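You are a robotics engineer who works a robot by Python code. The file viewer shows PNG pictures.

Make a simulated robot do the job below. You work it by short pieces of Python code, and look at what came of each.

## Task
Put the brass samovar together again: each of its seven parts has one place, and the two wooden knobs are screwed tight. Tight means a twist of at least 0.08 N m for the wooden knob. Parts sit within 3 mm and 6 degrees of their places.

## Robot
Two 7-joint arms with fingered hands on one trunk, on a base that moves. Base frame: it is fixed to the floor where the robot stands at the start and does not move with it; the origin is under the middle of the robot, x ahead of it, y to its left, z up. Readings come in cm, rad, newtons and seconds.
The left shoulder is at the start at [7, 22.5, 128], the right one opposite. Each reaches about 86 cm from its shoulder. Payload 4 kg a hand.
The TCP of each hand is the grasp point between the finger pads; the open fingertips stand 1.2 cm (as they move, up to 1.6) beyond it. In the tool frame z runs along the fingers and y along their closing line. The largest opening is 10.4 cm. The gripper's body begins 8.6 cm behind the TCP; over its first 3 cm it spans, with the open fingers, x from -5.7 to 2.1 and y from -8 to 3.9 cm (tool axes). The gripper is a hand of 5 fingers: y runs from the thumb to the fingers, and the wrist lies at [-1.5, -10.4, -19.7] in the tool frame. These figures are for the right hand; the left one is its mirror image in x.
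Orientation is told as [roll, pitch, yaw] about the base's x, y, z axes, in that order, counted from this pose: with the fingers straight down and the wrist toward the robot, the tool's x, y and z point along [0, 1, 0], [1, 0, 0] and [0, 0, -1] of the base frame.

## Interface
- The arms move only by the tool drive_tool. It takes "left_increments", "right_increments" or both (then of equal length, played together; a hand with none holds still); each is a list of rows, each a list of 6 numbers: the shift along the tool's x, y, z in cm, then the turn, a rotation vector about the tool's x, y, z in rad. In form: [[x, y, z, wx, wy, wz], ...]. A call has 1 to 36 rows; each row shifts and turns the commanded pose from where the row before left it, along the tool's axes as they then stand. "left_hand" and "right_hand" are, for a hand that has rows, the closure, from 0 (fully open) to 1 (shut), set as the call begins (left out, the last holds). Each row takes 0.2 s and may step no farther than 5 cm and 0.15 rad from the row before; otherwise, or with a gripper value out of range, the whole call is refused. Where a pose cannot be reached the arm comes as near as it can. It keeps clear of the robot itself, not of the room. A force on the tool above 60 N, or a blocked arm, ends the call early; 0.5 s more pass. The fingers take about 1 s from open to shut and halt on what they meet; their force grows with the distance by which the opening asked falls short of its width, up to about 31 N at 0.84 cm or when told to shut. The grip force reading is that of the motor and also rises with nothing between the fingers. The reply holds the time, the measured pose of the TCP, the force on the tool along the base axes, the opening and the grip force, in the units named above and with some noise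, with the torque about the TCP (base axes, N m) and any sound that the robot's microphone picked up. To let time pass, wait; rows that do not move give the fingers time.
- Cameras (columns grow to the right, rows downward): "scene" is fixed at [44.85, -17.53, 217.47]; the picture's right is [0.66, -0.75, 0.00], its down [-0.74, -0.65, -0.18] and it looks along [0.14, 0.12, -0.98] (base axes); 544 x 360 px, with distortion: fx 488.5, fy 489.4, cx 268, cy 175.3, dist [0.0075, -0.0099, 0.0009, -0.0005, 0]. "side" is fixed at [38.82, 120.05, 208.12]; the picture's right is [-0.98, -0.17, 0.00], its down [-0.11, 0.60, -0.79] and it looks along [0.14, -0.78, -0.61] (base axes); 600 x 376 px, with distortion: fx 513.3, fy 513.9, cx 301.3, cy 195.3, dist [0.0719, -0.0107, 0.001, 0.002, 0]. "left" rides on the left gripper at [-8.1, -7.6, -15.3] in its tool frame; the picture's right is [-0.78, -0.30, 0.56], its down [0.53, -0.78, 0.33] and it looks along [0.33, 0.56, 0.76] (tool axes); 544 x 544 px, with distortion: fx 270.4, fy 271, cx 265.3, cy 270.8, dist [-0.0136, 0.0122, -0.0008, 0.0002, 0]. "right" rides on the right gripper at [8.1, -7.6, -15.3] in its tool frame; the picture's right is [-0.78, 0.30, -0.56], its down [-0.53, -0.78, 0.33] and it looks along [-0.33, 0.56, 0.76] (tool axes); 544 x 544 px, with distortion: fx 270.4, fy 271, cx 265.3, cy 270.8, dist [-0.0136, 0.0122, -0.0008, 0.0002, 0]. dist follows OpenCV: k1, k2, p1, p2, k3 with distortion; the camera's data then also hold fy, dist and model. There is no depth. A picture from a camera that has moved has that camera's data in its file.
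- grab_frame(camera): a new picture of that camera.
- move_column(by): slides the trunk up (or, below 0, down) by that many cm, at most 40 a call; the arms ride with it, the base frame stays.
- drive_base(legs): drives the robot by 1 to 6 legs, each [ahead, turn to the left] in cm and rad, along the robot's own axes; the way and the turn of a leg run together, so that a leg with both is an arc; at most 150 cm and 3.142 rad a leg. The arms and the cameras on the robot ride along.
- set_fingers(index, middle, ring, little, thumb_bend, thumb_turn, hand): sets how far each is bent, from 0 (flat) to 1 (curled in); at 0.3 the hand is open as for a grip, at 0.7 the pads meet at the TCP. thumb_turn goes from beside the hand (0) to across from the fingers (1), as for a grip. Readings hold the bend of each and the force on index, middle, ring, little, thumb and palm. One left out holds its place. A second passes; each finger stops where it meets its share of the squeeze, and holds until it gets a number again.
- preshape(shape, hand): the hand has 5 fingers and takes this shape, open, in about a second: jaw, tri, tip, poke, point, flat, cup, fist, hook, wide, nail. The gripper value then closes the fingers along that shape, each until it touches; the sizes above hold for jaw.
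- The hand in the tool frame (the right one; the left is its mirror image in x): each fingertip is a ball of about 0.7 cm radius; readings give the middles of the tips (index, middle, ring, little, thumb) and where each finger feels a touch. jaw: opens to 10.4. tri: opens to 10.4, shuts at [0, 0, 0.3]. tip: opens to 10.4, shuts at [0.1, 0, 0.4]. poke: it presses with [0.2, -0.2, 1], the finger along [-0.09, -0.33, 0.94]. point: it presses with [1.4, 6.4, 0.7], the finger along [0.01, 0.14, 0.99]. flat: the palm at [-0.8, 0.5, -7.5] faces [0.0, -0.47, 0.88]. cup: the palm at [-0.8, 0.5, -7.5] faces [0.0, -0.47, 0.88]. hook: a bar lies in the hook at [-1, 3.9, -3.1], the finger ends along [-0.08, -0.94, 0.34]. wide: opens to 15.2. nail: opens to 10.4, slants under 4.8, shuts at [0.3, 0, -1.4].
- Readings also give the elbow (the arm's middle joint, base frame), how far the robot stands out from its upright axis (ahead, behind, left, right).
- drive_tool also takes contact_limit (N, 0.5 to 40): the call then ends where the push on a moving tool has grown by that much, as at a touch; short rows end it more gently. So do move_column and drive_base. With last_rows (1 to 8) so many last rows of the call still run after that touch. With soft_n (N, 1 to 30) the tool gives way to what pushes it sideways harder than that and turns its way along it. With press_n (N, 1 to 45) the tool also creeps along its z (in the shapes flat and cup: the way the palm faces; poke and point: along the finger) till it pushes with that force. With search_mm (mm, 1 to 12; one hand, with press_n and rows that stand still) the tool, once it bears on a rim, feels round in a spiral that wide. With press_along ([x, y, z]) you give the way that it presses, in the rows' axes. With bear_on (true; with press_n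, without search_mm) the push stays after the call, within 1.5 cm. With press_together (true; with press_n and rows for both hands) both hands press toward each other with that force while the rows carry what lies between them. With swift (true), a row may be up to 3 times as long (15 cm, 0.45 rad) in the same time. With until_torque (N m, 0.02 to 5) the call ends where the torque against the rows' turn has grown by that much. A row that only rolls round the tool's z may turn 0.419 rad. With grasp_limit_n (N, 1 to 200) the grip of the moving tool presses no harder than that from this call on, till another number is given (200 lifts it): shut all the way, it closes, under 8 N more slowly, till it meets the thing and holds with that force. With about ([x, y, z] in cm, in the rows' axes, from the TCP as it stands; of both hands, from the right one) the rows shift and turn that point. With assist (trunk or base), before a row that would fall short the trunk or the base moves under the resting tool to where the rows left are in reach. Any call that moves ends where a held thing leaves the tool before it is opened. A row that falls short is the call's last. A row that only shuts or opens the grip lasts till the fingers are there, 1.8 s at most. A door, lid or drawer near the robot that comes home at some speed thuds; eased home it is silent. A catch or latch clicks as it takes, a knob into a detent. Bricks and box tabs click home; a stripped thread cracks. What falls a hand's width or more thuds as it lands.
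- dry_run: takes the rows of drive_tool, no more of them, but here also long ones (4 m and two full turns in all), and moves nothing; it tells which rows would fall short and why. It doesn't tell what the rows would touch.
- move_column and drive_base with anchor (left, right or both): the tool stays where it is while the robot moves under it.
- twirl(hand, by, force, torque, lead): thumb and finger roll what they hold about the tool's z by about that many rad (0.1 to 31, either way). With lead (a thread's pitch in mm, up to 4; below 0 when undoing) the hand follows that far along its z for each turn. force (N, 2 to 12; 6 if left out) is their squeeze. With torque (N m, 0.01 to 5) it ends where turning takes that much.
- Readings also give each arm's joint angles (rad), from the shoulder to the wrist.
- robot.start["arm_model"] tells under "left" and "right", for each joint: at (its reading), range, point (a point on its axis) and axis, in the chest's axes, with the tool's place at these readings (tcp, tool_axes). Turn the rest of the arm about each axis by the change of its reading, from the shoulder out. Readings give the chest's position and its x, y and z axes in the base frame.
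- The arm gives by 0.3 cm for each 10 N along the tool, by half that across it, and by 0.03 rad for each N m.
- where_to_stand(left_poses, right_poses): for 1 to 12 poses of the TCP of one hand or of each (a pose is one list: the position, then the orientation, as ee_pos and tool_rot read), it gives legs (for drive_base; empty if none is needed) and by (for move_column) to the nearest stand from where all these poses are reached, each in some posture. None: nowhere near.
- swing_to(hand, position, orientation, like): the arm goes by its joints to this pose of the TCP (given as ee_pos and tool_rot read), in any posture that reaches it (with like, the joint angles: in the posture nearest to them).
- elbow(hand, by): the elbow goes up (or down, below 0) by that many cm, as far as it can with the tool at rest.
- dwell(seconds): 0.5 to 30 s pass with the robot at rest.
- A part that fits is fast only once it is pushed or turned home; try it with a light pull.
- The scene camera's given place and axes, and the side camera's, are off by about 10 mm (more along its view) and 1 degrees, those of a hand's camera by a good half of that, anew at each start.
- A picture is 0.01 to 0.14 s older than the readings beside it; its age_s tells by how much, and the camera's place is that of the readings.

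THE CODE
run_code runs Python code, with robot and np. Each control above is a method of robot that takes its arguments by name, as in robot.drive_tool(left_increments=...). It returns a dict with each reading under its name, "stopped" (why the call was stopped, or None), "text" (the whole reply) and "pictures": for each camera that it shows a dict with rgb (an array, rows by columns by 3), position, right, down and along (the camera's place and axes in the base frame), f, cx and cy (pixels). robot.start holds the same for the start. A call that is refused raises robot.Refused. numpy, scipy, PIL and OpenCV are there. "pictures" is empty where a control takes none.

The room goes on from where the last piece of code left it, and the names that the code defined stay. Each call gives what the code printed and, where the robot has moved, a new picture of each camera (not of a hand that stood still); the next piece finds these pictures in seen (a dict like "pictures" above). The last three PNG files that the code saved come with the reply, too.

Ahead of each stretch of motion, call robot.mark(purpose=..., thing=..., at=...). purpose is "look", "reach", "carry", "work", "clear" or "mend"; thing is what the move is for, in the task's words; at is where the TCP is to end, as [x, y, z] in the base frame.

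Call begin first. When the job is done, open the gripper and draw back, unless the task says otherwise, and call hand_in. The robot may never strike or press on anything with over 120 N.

Request:
begin()

```text
The code runs in /workdir/runs/start0.
clock: 0.0
left_ee_pos: [53.99, 18.12, 124.25]
left_tool_rot: [0.001, -0.001, -0.001]
left_wrist_force: [-0.3, 0.1, 1.1]
left_moment: [-0.03, -0.02, 0.04]
left_opening: 10.34
left_grip_force: 0.0
left_shape: jaw
left_bend: [0.3, 0.3, 0.3, 0.3, 0.3, 0.97]
left_finger forces: [0.1, 0.0, 0.0, 0.0, 0.1, 0.0]
left_fingertips: [[-0.67, 5.87, 0.3], [1.08, 5.91, 0.46], [2.82, 6.02, -0.02], [4.25, 5.76, -1.94], [-0.06, -5.92, 0.19]]
left_joint angles: [1.599, 0.78, -1.082, 1.922, 1.178, -1.735, 1.002]
left_elbow: [31.9, 44.52, 129.63]
right_ee_pos: [52.71, -24.82, 123.33]
right_tool_rot: [-0.001, 0.001, -0.001]
right_wrist_force: [-0.4, -0.1, -0.1]
right_moment: [0.0, -0.02, -0.01]
right_opening: 10.37
right_grip_force: 0.1
right_shape: jaw
right_bend: [0.3, 0.3, 0.3, 0.3, 0.3, 0.97]
right_finger forces: [0.0, 0.0, 0.0, 0.0, 0.0, 0.0]
right_fingertips: [[0.6, 5.86, 0.34], [-1.08, 5.9, 0.4], [-2.8, 5.92, 0.03], [-4.31, 5.67, -1.87], [0.05, -5.89, 0.15]]
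right_joint angles: [1.335, 0.88, -0.747, 1.979, -2.026, 1.827, -2.327]
right_elbow: [28.79, -47.07, 124.39]
trunk travel left (down, up): [-77.5, 16.5]
robot x, y, heading: [-0.06, 0.09, -0.004]
stands out: [61.6, 27.0, 52.1, 55.1]
chest position: [0.07, 0.12, 128.06]
chest axes: [[1.0, 0.0, -0.0002], [0.0, 1.0, 0.0], [0.0002, 0.0, 1.0]]
at 0 s; pictures: scene, right, left, side
```

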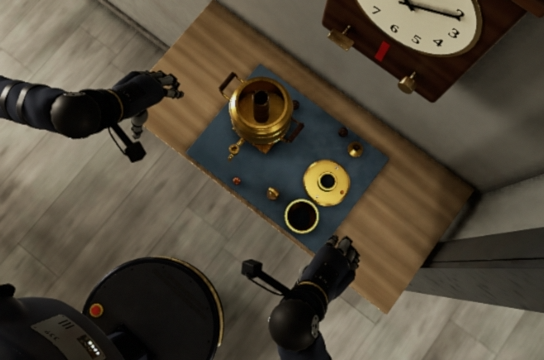

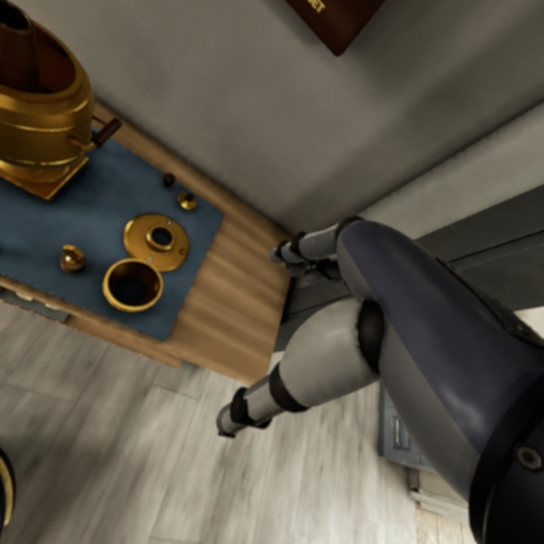

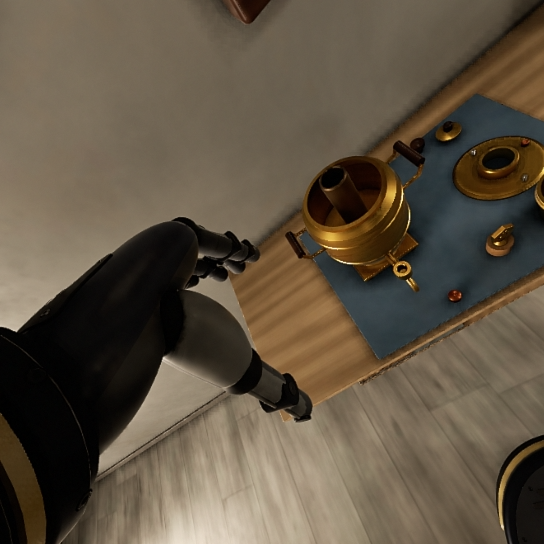

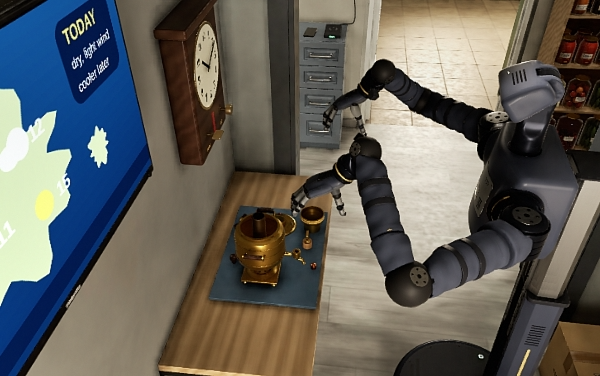

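```python
import numpy as np, cv2, json
from PIL import Image
print(robot.start.keys())
for k,v in robot.start.items():
    if k not in('pictures','text'): print(k, v)
P=robot.start['pictures']
for k,v in P.items():
    print(k,{a:b for a,b in v.items() if a!='rgb'})
def crop(img,box,s,name):
    x0,y0,x1,y1=box
    im=Image.fromarray(np.asarray(img).astype(np.uint8)).crop(box).resize((int((x1-x0)*s),int((y1-y0)*s)),Image.BICUBIC)
    im.save(name)
crop(P['scene']['rgb'],(180,50,400,260),5,'a.png')
crop(P['left']['rgb'],(274,80,544,370),4,'b.png')
crop(P['right']['rgb'],(0,0,260,350),4,'c.png')
```

```text
dict_keys(['stopped', 'text', 'clock', 'left_ee_pos', 'left_tool_rot', 'left_wrist_force', 'left_moment', 'left_opening', 'left_grip_force', 'left_shape', 'left_bend', 'left_finger forces', 'left_fingertips', 'left_joint angles', 'left_elbow', 'right_ee_pos', 'right_tool_rot', 'right_wrist_force', 'right_moment', 'right_opening', 'right_grip_force', 'right_shape', 'right_bend', 'right_finger forces', 'right_fingertips', 'right_joint angles', 'right_elbow', 'trunk travel left (down, up)', 'robot x, y, heading', 'stands out', 'chest position', 'chest axes', 'pictures', 'arm_model'])
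stopped None
clock 0.0
left_ee_pos [53.99, 18.12, 124.25]
left_tool_rot [0.001, -0.001, -0.001]
left_wrist_force [-0.3, 0.1, 1.1]
left_moment [-0.03, -0.02, 0.04]
left_opening 10.34
left_grip_force 0.0
left_shape jaw
left_bend [0.3, 0.3, 0.3, 0.3, 0.3, 0.97]
left_finger forces [0.1, 0.0, 0.0, 0.0, 0.1, 0.0]
left_fingertips [[-0.67, 5.87, 0.3], [1.08, 5.91, 0.46], [2.82, 6.02, -0.02], [4.25, 5.76, -1.94], [-0.06, -5.92, 0.19]]
left_joint angles [1.599, 0.78, -1.082, 1.922, 1.178, -1.735, 1.002]
left_elbow [31.9, 44.52, 129.63]
right_ee_pos [52.71, -24.82, 123.33]
right_tool_rot [-0.001, 0.001, -0.001]
right_wrist_force [-0.4, -0.1, -0.1]
right_moment [0.0, -0.02, -0.01]
right_opening 10.37
right_grip_force 0.1
right_shape jaw
right_bend [0.3, 0.3, 0.3, 0.3, 0.3, 0.97]
right_finger forces [0.0, 0.0, 0.0, 0.0, 0.0, 0.0]
right_fingertips [[0.6, 5.86, 0.34], [-1.08, 5.9, 0.4], [-2.8, 5.92, 0.03], [-4.31, 5.67, -1.87], [0.05, -5.89, 0.15]]
right_joint angles [1.335, 0.88, -0.747, 1.979, -2.026, 1.827, -2.327]
right_elbow [28.79, -47.07, 124.39]
trunk travel left (down, up) [-77.5, 16.5]
robot x, y, heading [-0.06, 0.09, -0.004]
stands out [61.6, 27.0, 52.1, 55.1]
chest position [0.07, 0.12, 128.06]
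chest axes [[1.0, 0.0, -0.0002], [0.0, 1.0, 0.0], [0.0002, 0.0, 1.0]]
arm_model {'left': {'at': [1.59959, 0.78051, -1.08245, 1.92126, 1.1781, -1.73416, 1.00182], 'range': [[-1.15192, 2.96706], [-0.40143, 2.56563], [-2.56563, 2.56563], [0.03491, 2.51327], [-2.86234, 2.86234], [-2.00713, 2.00713], [-3.00197, 3.00197]], 'point': [[6.97, 15.5, 0.01], [6.97, 22.5, 0.01], [14.01, 29.47, 0.21], [31.63, 44.47, 1.66], [36.62, 37.12, 6.5], [43.51, 19.6, 15.99], [46.82, 19.6, 11.6]], 'axis': [[0.0, -1.0, 0.0], [-0.029, 0.0, 0.9996], [-0.7102, -0.7037, -0.0206], [0.3556, -0.3334, -0.8732], [-0.3267, 0.8309, -0.4503], [-0.673, -0.5391, -0.5065], [-0.6016, 0.0005, 0.7988]], 'slides': [False, False, False, False, False, False, False], 'tcp': [53.95, 18.09, -3.73], 'tool_axes': [[0.0, 1.0, -0.0007], [1.0, 0.0, -0.0003], [-0.0003, -0.0007, -1.0]]}, 'right': {'at': [1.33518, 0.88017, -0.74718, 1.9799, -2.02685, 1.82649, -2.32705], 'range': [[-1.15192, 2.96706], [-0.40143, 2.56563], [-2.56563, 2.56563], [0.03491, 2.51327], [-2.86234, 2.86234], [-2.00713, 2.00713], [-3.00197, 3.00197]], 'point': [[6.97, -15.5, 0.01], [6.97, -22.5, 0.01], [13.11, -30.13, -1.46], [28.78, -47.07, -3.71], [34.21, -41.16, 2.45], [42.17, -26.32, 15.13], [45.48, -26.32, 10.74]], 'axis': [[0.0, -1.0, 0.0], [-0.2333, 0.0, -0.9724], [0.6195, -0.7708, -0.1486], [-0.3913, -0.4673, 0.7928], [0.3779, 0.7039, 0.6015], [-0.581, 0.6861, -0.4378], [0.6018, 0.0, -0.7987]], 'slides': [False, False, False, False, False, False, False], 'tcp': [52.61, -24.82, -4.6], 'tool_axes': [[-0.0001, 1.0, -0.0001], [1.0, 0.0001, 0.0], [0.0, -0.0001, -1.0]]}}
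scene {'position': array([ 44.85, -17.53, 217.47]), 'right': array([ 0.6603, -0.751 ,  0.    ]), 'down': array([-0.7384, -0.6492, -0.1825]), 'along': array([ 0.1371,  0.1205, -0.9832]), 'f': 488.5, 'cx': 268.0, 'cy': 175.3, 'fy': 489.4, 'dist': array([ 0.0075, -0.0099,  0.0009, -0.0005,  0.    ]), 'model': 'radial', 'age_s': 0.025}
right {'position': array([ 45.12, -16.7 , 138.65]), 'right': array([ 0.2961, -0.7761,  0.5567]), 'down': array([-0.7762, -0.5352, -0.3333]), 'along': array([ 0.5566, -0.3335, -0.7609]), 'f': 270.4, 'cx': 265.3, 'cy': 270.8, 'fy': 271.0, 'dist': array([-0.0136,  0.0122, -0.0008,  0.0002,  0.    ]), 'model': 'radial', 'age_s': 0.048}
left {'position': array([ 46.4 ,   9.92, 139.58]), 'right': array([-0.296 , -0.7778, -0.5545]), 'down': array([-0.7776,  0.5333, -0.3329]), 'along': array([ 0.5546,  0.3326, -0.7627]), 'f': 270.4, 'cx': 265.3, 'cy': 270.8, 'fy': 271.0, 'dist': array([-0.0136,  0.0122, -0.0008,  0.0002,  0.    ]), 'model': 'radial', 'age_s': 0.032}
side {'position': array([ 38.82, 120.05, 208.12]), 'right': array([-0.9847, -0.174 ,  0.    ]), 'down': array([-0.1061,  0.6004, -0.7926]), 'along': array([ 0.1379, -0.7805, -0.6097]), 'f': 513.3, 'cx': 301.3, 'cy': 195.3, 'fy': 513.9, 'dist': array([ 0.0719, -0.0107,  0.001 ,  0.002 ,  0.    ]), 'model': 'radial', 'age_s': 0.045}
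at 0 s; pictures: a.png, b.png, c.png
```

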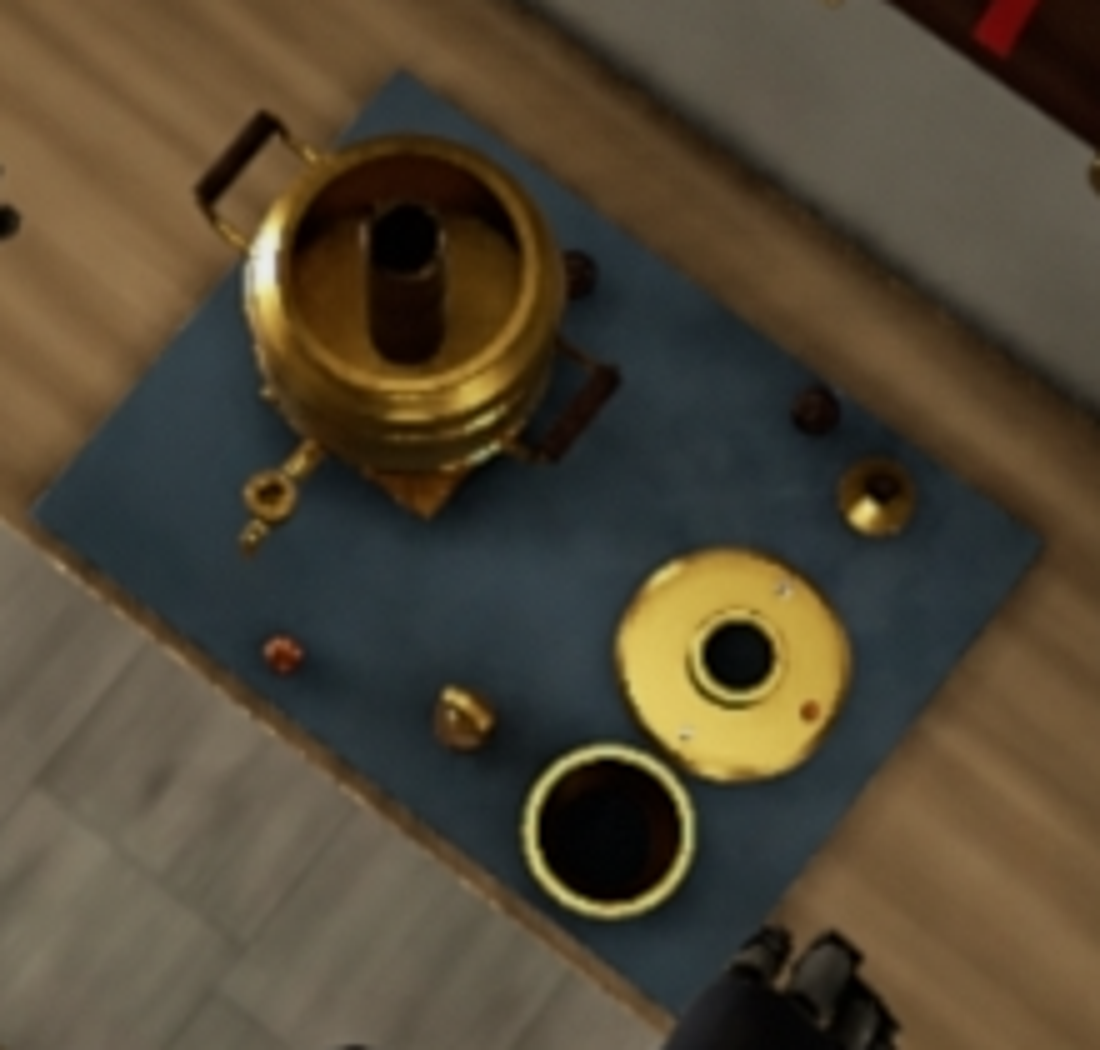

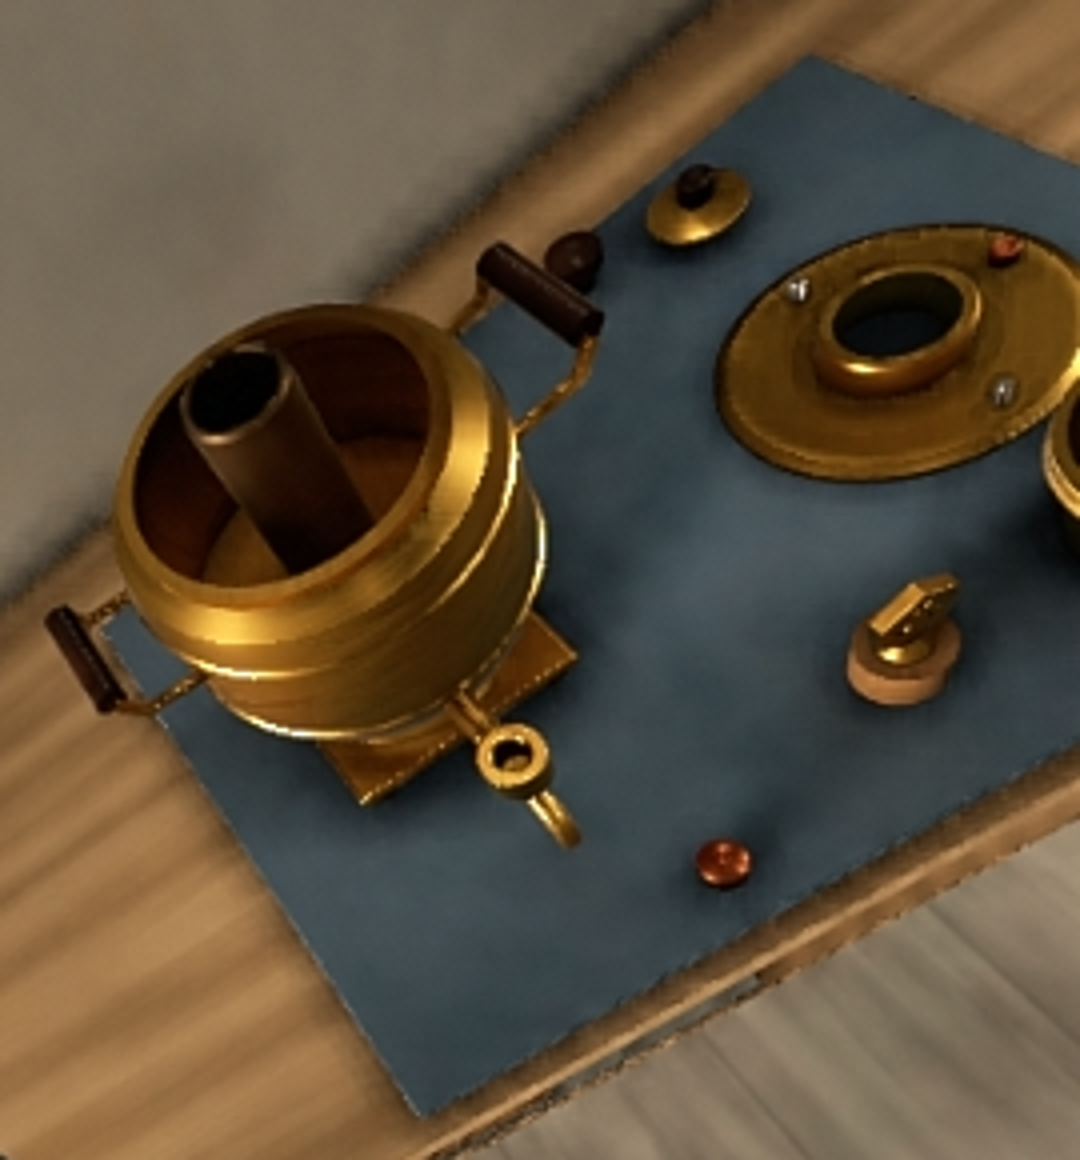

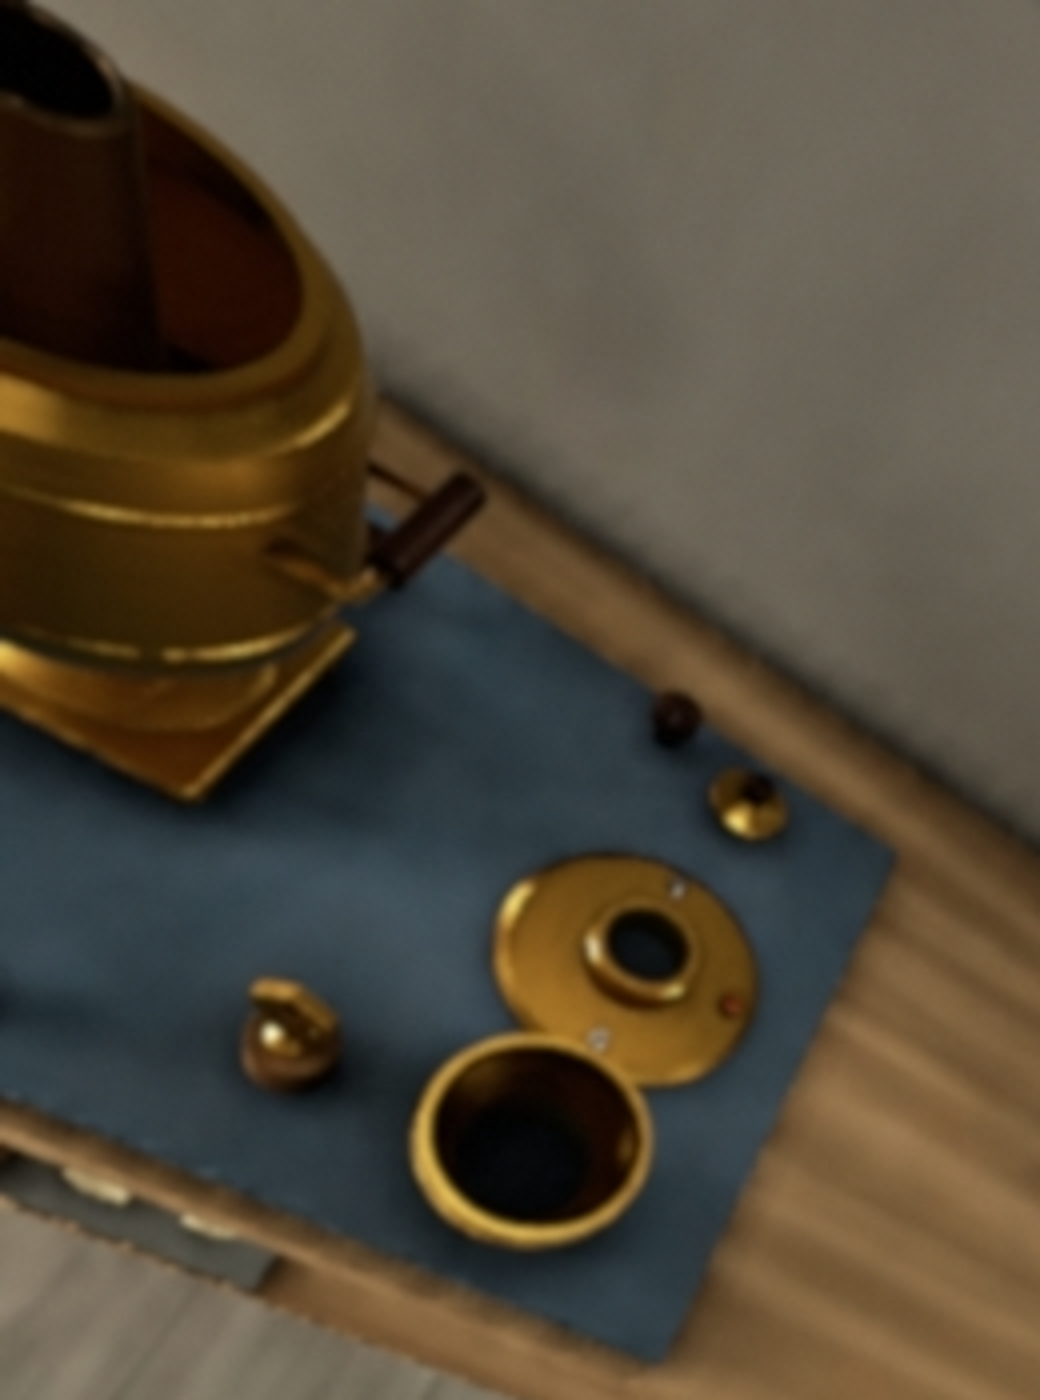

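```python
import time
def grab(cam,n=6):
    ims=[];
    for i in range(n):
        r=robot.grab_frame(camera=cam)
        p=r['pictures'][cam]
        ims.append(np.asarray(p['rgb']).astype(float))
    q=dict(p); q['rgb']=np.mean(ims,0)
    return q
r=robot.grab_frame(camera='scene'); print(r.keys()); print(r['text'])
S0={c:grab(c,8) for c in ['scene','side','left','right']}
def crop(img,box,s,name,gamma=1.0,grid=0):
    x0,y0,x1,y1=box
    a=np.asarray(img).astype(float)
    a=255*(np.clip(a,0,255)/255)**gamma
    a=a[y0:y1,x0:x1]
    a=cv2.resize(a.astype(np.float32),None,fx=s,fy=s,interpolation=cv2.INTER_CUBIC)
    a=np.clip(a,0,255).astype(np.uint8).copy()
    if grid:
        for x in range((x0//grid+1)*grid,x1,grid):
            X=int((x-x0+0.5)*s); cv2.line(a,(X,0),(X,8),(255,255,0),1); cv2.putText(a,str(x),(X-12,20),0,0.4,(255,255,0),1)
        for y in range((y0//grid+1)*grid,y1,grid):
            Y=int((y-y0+0.5)*s); cv2.line(a,(0,Y),(8,Y),(255,255,0),1); cv2.putText(a,str(y),(10,Y+4),0,0.4,(255,255,0),1)
    if name: Image.fromarray(a).save(name)
    return a
crop(S0['side']['rgb'],(200,190,340,320),8,'a.png',0.7,10)
crop(S0['left']['rgb'],(400,100,544,270),7,'b.png',0.7,10)
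crop(S0['scene']['rgb'],(215,60,395,245),6,'c.png',0.7,10);
```

```text
dict_keys(['stopped', 'text', 'taken', 'pictures'])
taken
at 0 s; pictures: a.png, b.png, c.png
```

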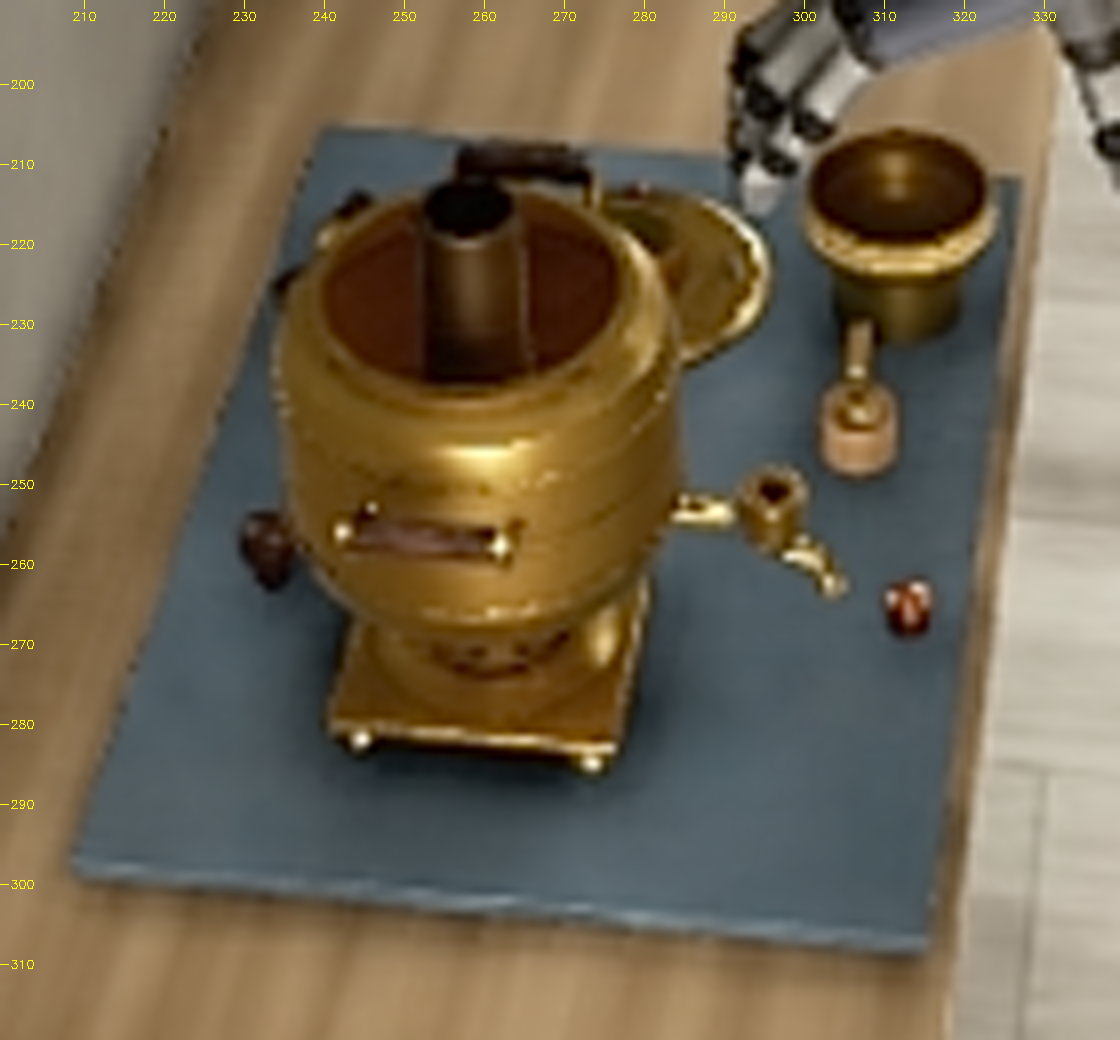

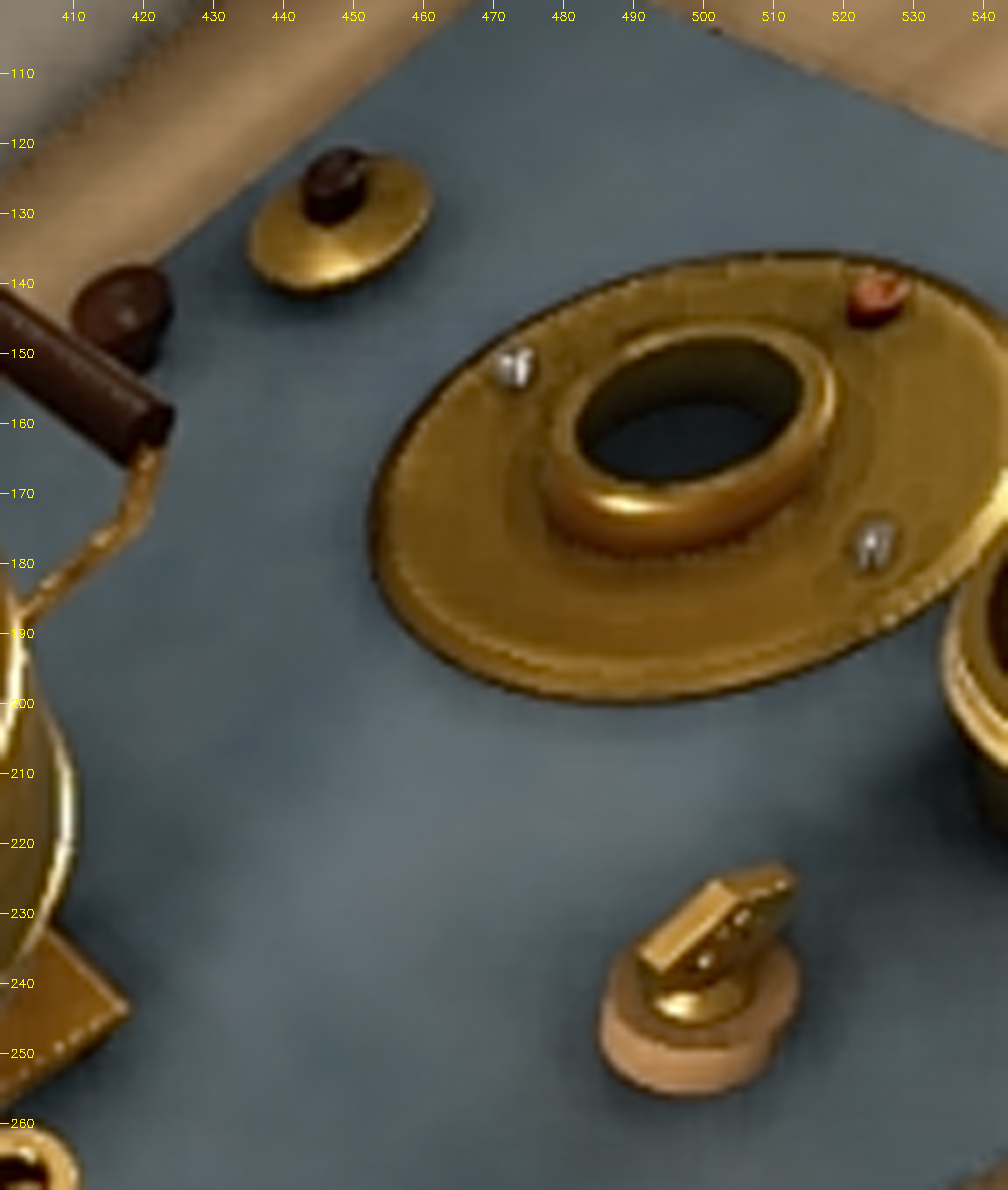

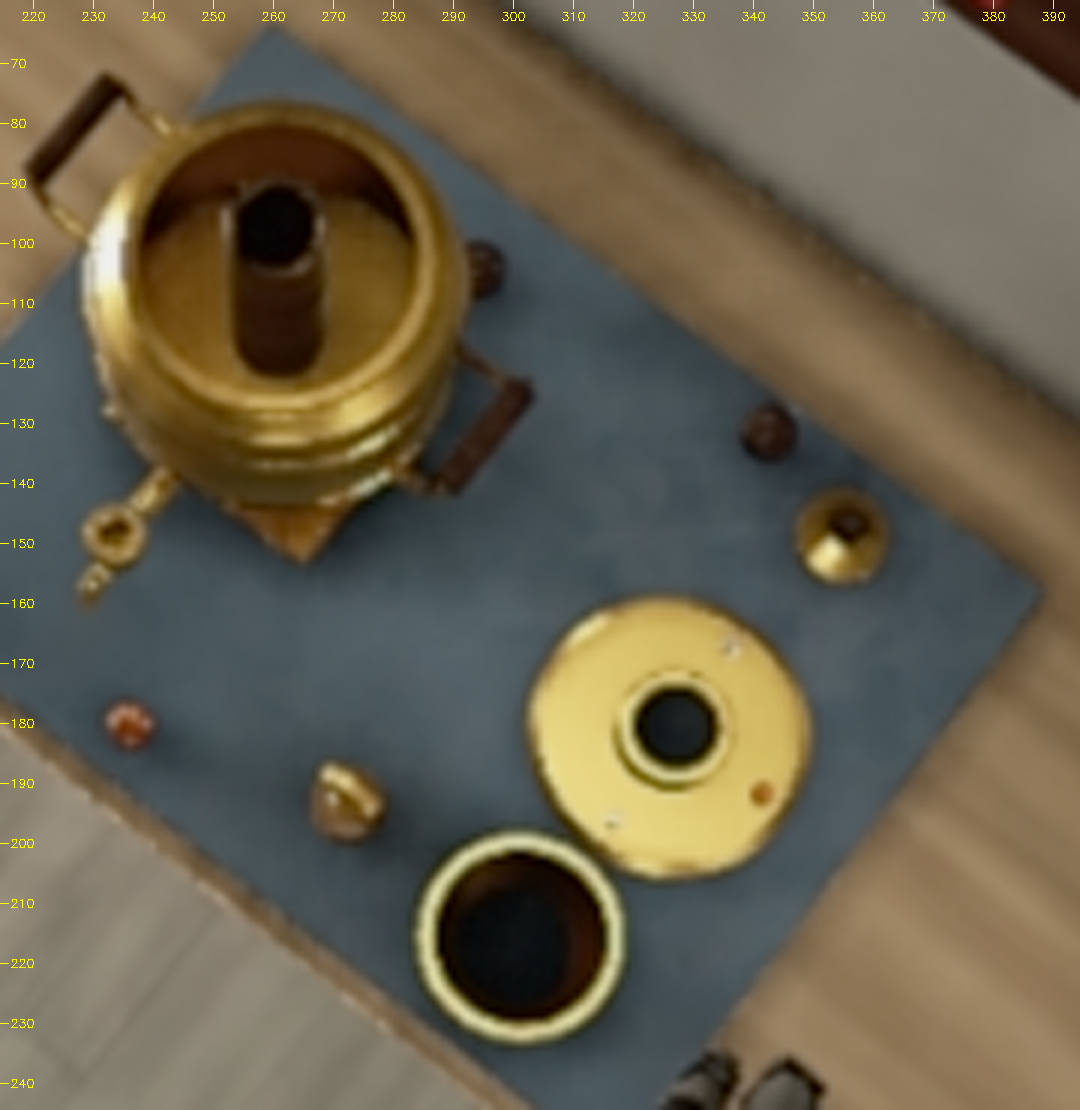

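```python
crop(S0['left']['rgb'],(280,130,480,370),5,'a.png',0.7,10)
crop(S0['right']['rgb'],(40,160,240,350),6,'b.png',0.7,10)
crop(S0['right']['rgb'],(0,0,130,210),5,'c.png',0.7,10);
```

```text
at 0 s; pictures: a.png, b.png, c.png
```

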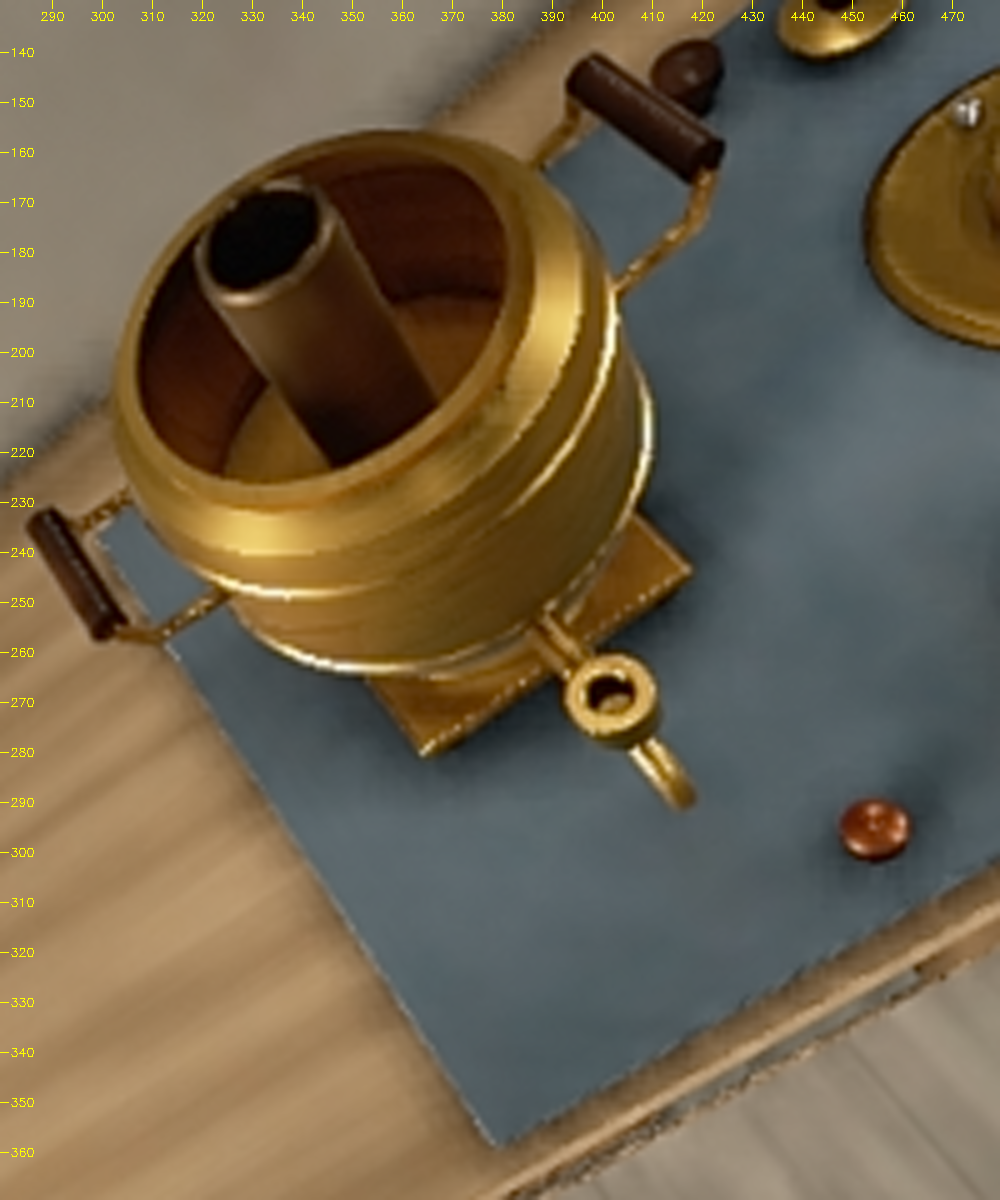

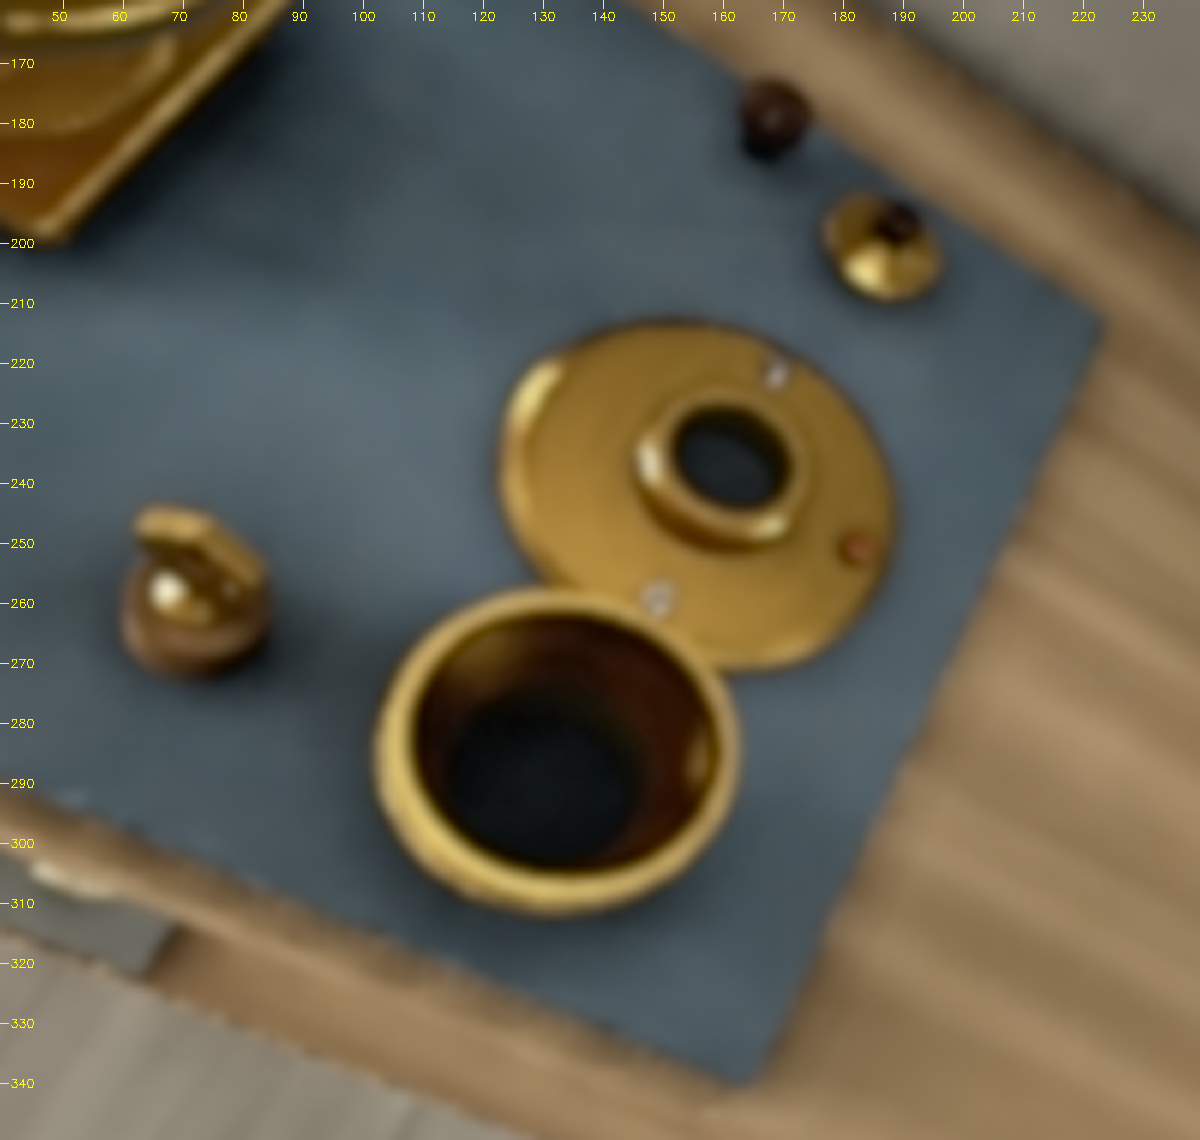

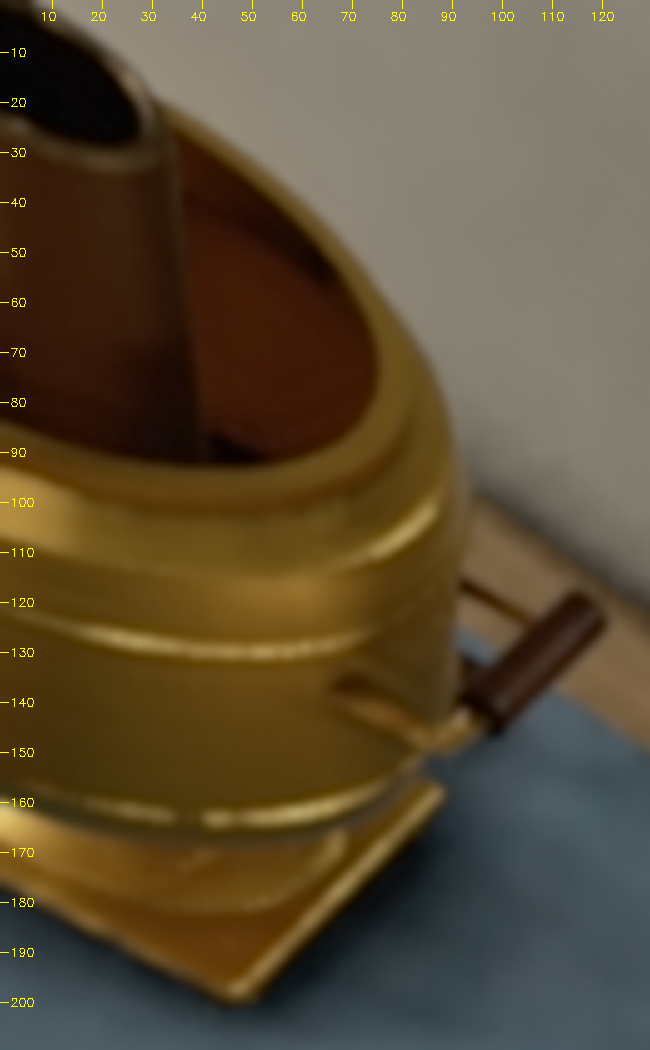

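```python
from scipy.spatial.transform import Rotation as Rot
from scipy.optimize import least_squares
def camR(c): return np.array([c['right'],c['down'],c['along']]).T
def proj(c,X):
    X=np.atleast_2d(X)
    p=(X-c['position'])@camR(c)
    x=p[:,0]/p[:,2]; y=p[:,1]/p[:,2]
    k1,k2,p1,p2,k3=c['dist']; r2=x*x+y*y
    d=1+k1*r2+k2*r2*r2+k3*r2**3
    xd=x*d+2*p1*x*y+p2*(r2+2*x*x); yd=y*d+p1*(r2+2*y*y)+2*p2*x*y
    return np.stack([c['f']*xd+c['cx'],c['fy']*yd+c['cy']],1)
def ray(c,uv):
    K=np.array([[c['f'],0,c['cx']],[0,c['fy'],c['cy']],[0,0,1]])
    n=cv2.undistortPoints(np.array(uv,float).reshape(-1,1,2),K,np.array(c['dist'])).reshape(-1,2)
    d=np.c_[n,np.ones(len(n))]@camR(c).T
    return d/np.linalg.norm(d,axis=1)[:,None]
def onz(c,uv,z):
    d=ray(c,uv); t=(z-c['position'][2])/d[:,2]
    return np.squeeze(c['position']+d*t[:,None])
def adj(c,d):
    q=dict(c); R=camR(c); U,_,Vt=np.linalg.svd(R); R=U@Vt
    q['position']=c['position']+R@d[:3]
    R2=R@Rot.from_rotvec(d[3:6]).as_matrix()
    q['right'],q['down'],q['along']=R2.T
    return q
def tri(obs):
    A=np.zeros((3,3)); b=np.zeros(3)
    for c,uv in obs:
        d=ray(c,uv)[0]; M=np.eye(3)-np.outer(d,d); A+=M; b+=M@c['position']
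    return np.linalg.solve(A,b)
def U(x0,y0,s): return lambda X,Y:(x0+X/s-0.5,y0+Y/s-0.5)
s1=U(180,50,5); s2=U(215,60,6); l0=U(274,80,4); l1=U(400,100,7); l2=U(280,130,5); r1=U(40,160,6); r2=U(0,0,5); d1=U(200,190,8)
OBS={
'mFL':[('scene',s1(403,68)),('left',l2(92,528)),('side',d1(70,866))],
'mNL':[('scene',s1(33,515)),('left',l2(497,1148)),('side',d1(928,943))],
'mFR':[('scene',s2(1045,592)),('left',l0(812,55)),('right',r1(1105,320)),('side',d1(322,126))],
'mNR':[('right',r1(748,1092)),('side',d1(1022,178))],
'studF':[('scene',s2(730,648)),('left',l1(514,366)),('right',r1(776,374))],
'studN':[('scene',s2(613,821)),('left',l1(874,545)),('right',r1(657,598))],
'pin':[('scene',s2(762,793)),('left',l1(878,296)),('right',r1(856,548))],
'lid':[('scene',s2(676,726)),('left',l1(690,410)),('right',r1(731,457))],
'knobA':[('scene',s2(768,432)),('left',l1(122,310)),('right',r1(776,115))],
'capk':[('scene',s2(849,523)),('left',l1(334,180)),('right',r1(897,221))],
'cap':[('scene',s2(841,537)),('left',l1(340,224)),('right',r1(882,247))],
'vent':[('scene',s2(130,725)),('left',l2(875,827)),('side',d1(908,603))],
'tap':[('scene',s2(114,534)),('left',l2(610,694)),('side',d1(773,490))],
'chim':[('scene',s2(275,225)),('left',l2(263,238)),('side',d1(468,207))],
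'baseNR':[('scene',s2(303,563)),('left',l2(692,571)),('right',r2(237,997))],
'crown':[('scene',s2(521,937)),('right',r1(563,742)),('side',d1(898,187))],
'knobB':[('scene',s2(482,268)),('side',d1(268,540))],
'keytop':[('scene',s2(355,780)),('left',l1(718,885)),('right',r1(203,520))],
}
VIEWS={k:(k,S0[k]) for k in S0}
CAMS=['scene','side','left','right']
def BA(verbose=True):
    names=list(OBS)
    X0=np.array([tri([(VIEWS[v][1],uv) for v,uv in OBS[n]]) for n in names])
    def res(p):
        D={c:p[6*i:6*i+6] for i,c in enumerate(CAMS)}
        X=p[24:].reshape(-1,3); out=[]
        cs={v:adj(c,D[k]) for v,(k,c) in VIEWS.items()}
        for n,x in zip(names,X):
            for v,uv in OBS[n]: out+=list((proj(cs[v],x)[0]-uv)/0.5)
        for c in CAMS:
            sp,sr=(0.7,0.012) if c in('scene','side') else (0.35,0.007)
            out+=list(D[c][:3]/np.array([sp,sp,sp*1.5]))+list(D[c][3:]/sr)
        m=[X[names.index(k)][2] for k in('mFL','mNL','mFR','mNR')]
        out+=list((np.array(m)-np.mean(m))/0.05)
        return np.array(out)
    s=least_squares(res,np.r_[np.zeros(24),X0.ravel()],loss='soft_l1')
    D={c:s.x[6*i:6*i+6] for i,c in enumerate(CAMS)}
    PT=dict(zip(names,s.x[24:].reshape(-1,3)))
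    if verbose:
        for c in CAMS: print(c,np.round(D[c],4))
        for n in names:
            print(n,np.round(PT[n],2),[ (v,np.round(proj(adj(VIEWS[v][1],D[VIEWS[v][0]]),PT[n])[0]-uv,1).tolist()) for v,uv in OBS[n]])
    return D,PT
D,PT=BA()
```

```text
scene [ 0.2878  0.0391  0.0774  0.0051  0.0088 -0.0069]
side [-0.1525 -0.2629  0.3004 -0.0045 -0.0113 -0.0013]
left [-0.2002  0.3831 -0.2173 -0.0006  0.0052  0.0135]
right [ 0.0846  0.0153  0.6493 -0.0021 -0.001  -0.0041]
mFL [87.37 21.17 86.6 ] [('scene', [-0.1, -0.2]), ('left', [0.6, 0.3]), ('side', [-0.5, -0.2])]
mNL [54.21 18.93 86.58] [('scene', [-0.5, 0.2]), ('left', [-0.2, -0.2]), ('side', [0.2, -0.4])]
mFR [ 90.16 -23.7   86.6 ] [('scene', [-0.3, 0.1]), ('left', [-0.3, -0.2]), ('right', [0.2, 0.5]), ('side', [-0.1, 0.5])]
mNR [ 57.16 -25.98  86.59] [('right', [0.0, -0.0]), ('side', [0.1, 0.1])]
studF [ 78.35 -14.71  87.83] [('scene', [0.3, -0.1]), ('left', [0.2, 0.1]), ('right', [-0.1, -0.2])]
studN [ 68.77 -15.82  88.09] [('scene', [0.1, -0.2]), ('left', [0.1, 0.1]), ('right', [0.0, -0.1])]
pin [ 74.18 -20.04  88.03] [('scene', [0.2, -0.1]), ('left', [0.2, 0.1]), ('right', [-0.1, -0.2])]
lid [ 73.52 -15.21  89.64] [('scene', [0.0, 0.0]), ('left', [-0.1, -0.1]), ('right', [-0.1, 0.1])]
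knobA [86.86 -9.62 88.84] [('scene', [0.3, 0.2]), ('left', [0.0, 0.0]), ('right', [-0.2, -0.1])]
capk [ 85.79 -15.06  89.32] [('scene', [-0.0, 0.3]), ('left', [-0.2, -0.1]), ('right', [0.0, 0.0])]
cap [ 85.65 -15.1   87.7 ] [('scene', [-0.0, -0.1]), ('left', [-0.0, -0.1]), ('right', [-0.1, 0.1])]
vent [57.65  3.06 87.98] [('scene', [0.4, 0.1]), ('left', [-0.2, 0.2]), ('side', [0.1, -0.2])]
tap [62.27  7.56 97.72] [('scene', [0.1, -0.1]), ('left', [0.0, 0.1]), ('side', [-0.0, -0.1])]
chim [ 73.36   8.36 110.74] [('scene', [-0.0, 0.2]), ('left', [-0.1, -0.2]), ('side', [0.1, 0.4])]
baseNR [68.3   2.26 88.53] [('scene', [0.1, -0.2]), ('left', [0.0, -0.1]), ('right', [-0.1, 0.1])]
crown [ 61.35 -16.15  93.49] [('scene', [-0.3, -0.2]), ('right', [0.2, 0.0]), ('side', [0.1, 0.1])]
knobB [83.95  5.26 89.01] [('scene', [-0.1, 0.1]), ('side', [-0.2, -0.0])]
keytop [61.64 -6.54 93.94] [('scene', [-0.1, -0.0]), ('left', [0.1, 0.1]), ('right', [0.1, -0.1])]
at 0 s; pictures: none, as the robot has not moved
```

```python
def C(v): return adj(VIEWS[v][1],D[VIEWS[v][0]])
def circ(c,r,z=None,n=90):
    t=np.linspace(0,2*np.pi,n); z=c[2] if z is None else z
    return np.c_[c[0]+r*np.cos(t),c[1]+r*np.sin(t),np.full(n,z)]
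COL=[(255,0,0),(0,255,0),(0,200,255),(255,0,255),(255,255,255),(255,160,0)]
def over(cam,box,s,name,curves=(),gamma=0.7,grid=10,pts=()):
    a=crop(cam['rgb'],box,s,None,gamma,grid)
    for i,cv in enumerate(curves):
        uv=(proj(cam,cv)-np.array(box[:2])+0.5)*s
        for p in uv:
            if np.all(np.abs(p)<1e4): cv2.circle(a,(int(round(p[0])),int(round(p[1]))),1,COL[i%6],-1)
    for i,p in enumerate(pts):
        uv=((proj(cam,p)-np.array(box[:2])+0.5)*s)[0]
        cv2.drawMarker(a,(int(round(uv[0])),int(round(uv[1]))),COL[i%6],cv2.MARKER_CROSS,10,1)
    if name: Image.fromarray(a).save(name)
    return a
def fitcirc(obs,x0,fix=None):
    # obs: list of (cam, uv array); params x,y,z,r
    def res(p):
        p=p.copy()
        if fix:
            for k,v in fix.items(): p[k]=v
        o=[]
        for c,uv in obs:
            X=np.atleast_2d(onz(c,uv,p[2])); o+=list(np.hypot(X[:,0]-p[0],X[:,1]-p[1])-p[3])
        return np.array(o)
    s=least_squares(res,np.array(x0,float)); p=s.x
    if fix:
        for k,v in fix.items(): p[k]=v
    return p,np.sqrt(np.mean(s.fun**2))
# inner rim
rim=[(C('scene'),[s2(146,250),s2(280,126),s2(417,262),s2(280,396),s2(185,352),s2(380,352)]),
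     (C('left'),[l2(137,375),l2(260,483),l2(506,260),l2(400,155),l2(430,415)]),
     (C('side'),[d1(322,290),d1(620,288),d1(470,386)]),
     (C('right'),[r2(378,360),r2(230,466),r2(100,455)])]
print('rim inner',fitcirc(rim,[73.4,8.4,107,5]))
hR1=tri([(C('scene'),s2(522,386)),(C('left'),l2(578,68)),(C('right'),r2(590,606)),(C('side'),d1(458,160))])
hR2=tri([(C('scene'),s2(446,487)),(C('left'),l2(710,162)),(C('right'),r2(485,715)),(C('side'),d1(590,168))])
hL1=tri([(C('scene'),s2(115,80)),(C('left'),l2(42,515)),(C('side'),d1(342,533))])
hL2=tri([(C('scene'),s2(35,175)),(C('left'),l2(108,632)),(C('side'),d1(502,546))])
print(hR1,hR2,hL1,hL2)
print('spout',tri([(C('scene'),s2(88,598)),(C('left'),l2(685,800)),(C('side'),d1(833,586))]))
ax=PT['chim']
cur=[circ(ax,1.85),circ(ax,5.15,107.2),circ(ax,5.9,107.2),circ(ax,7.3,104.5),circ(ax,7.5,102),circ(ax,7.3,95.5)]
over(C('left'),(280,130,440,300),6,'a.png',cur)
over(C('side'),(220,195,320,295),9,'b.png',cur)
a=np.hstack([crop(S0['scene']['rgb'],(200,0,544,300),2,None,0.7,20),crop(S0['side']['rgb'],(100,0,400,300),2,None,0.7,20)])
Image.fromarray(a).save('c.png')
```

```text
rim inner (array([ 73.55268015,   8.29086745, 106.80893546,   5.48511946]), np.float64(0.10762810442298998))
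[ 76.85132031  -1.94183645 104.31582487] [ 71.57185208  -2.42859748 104.18568737] [ 75.57543874  18.99467496 104.13250522] [ 70.03807694  18.68564398 104.20559456]
spout [59.98447452  7.44517097 92.81366391]
at 0 s; pictures: a.png, b.png, c.png
```

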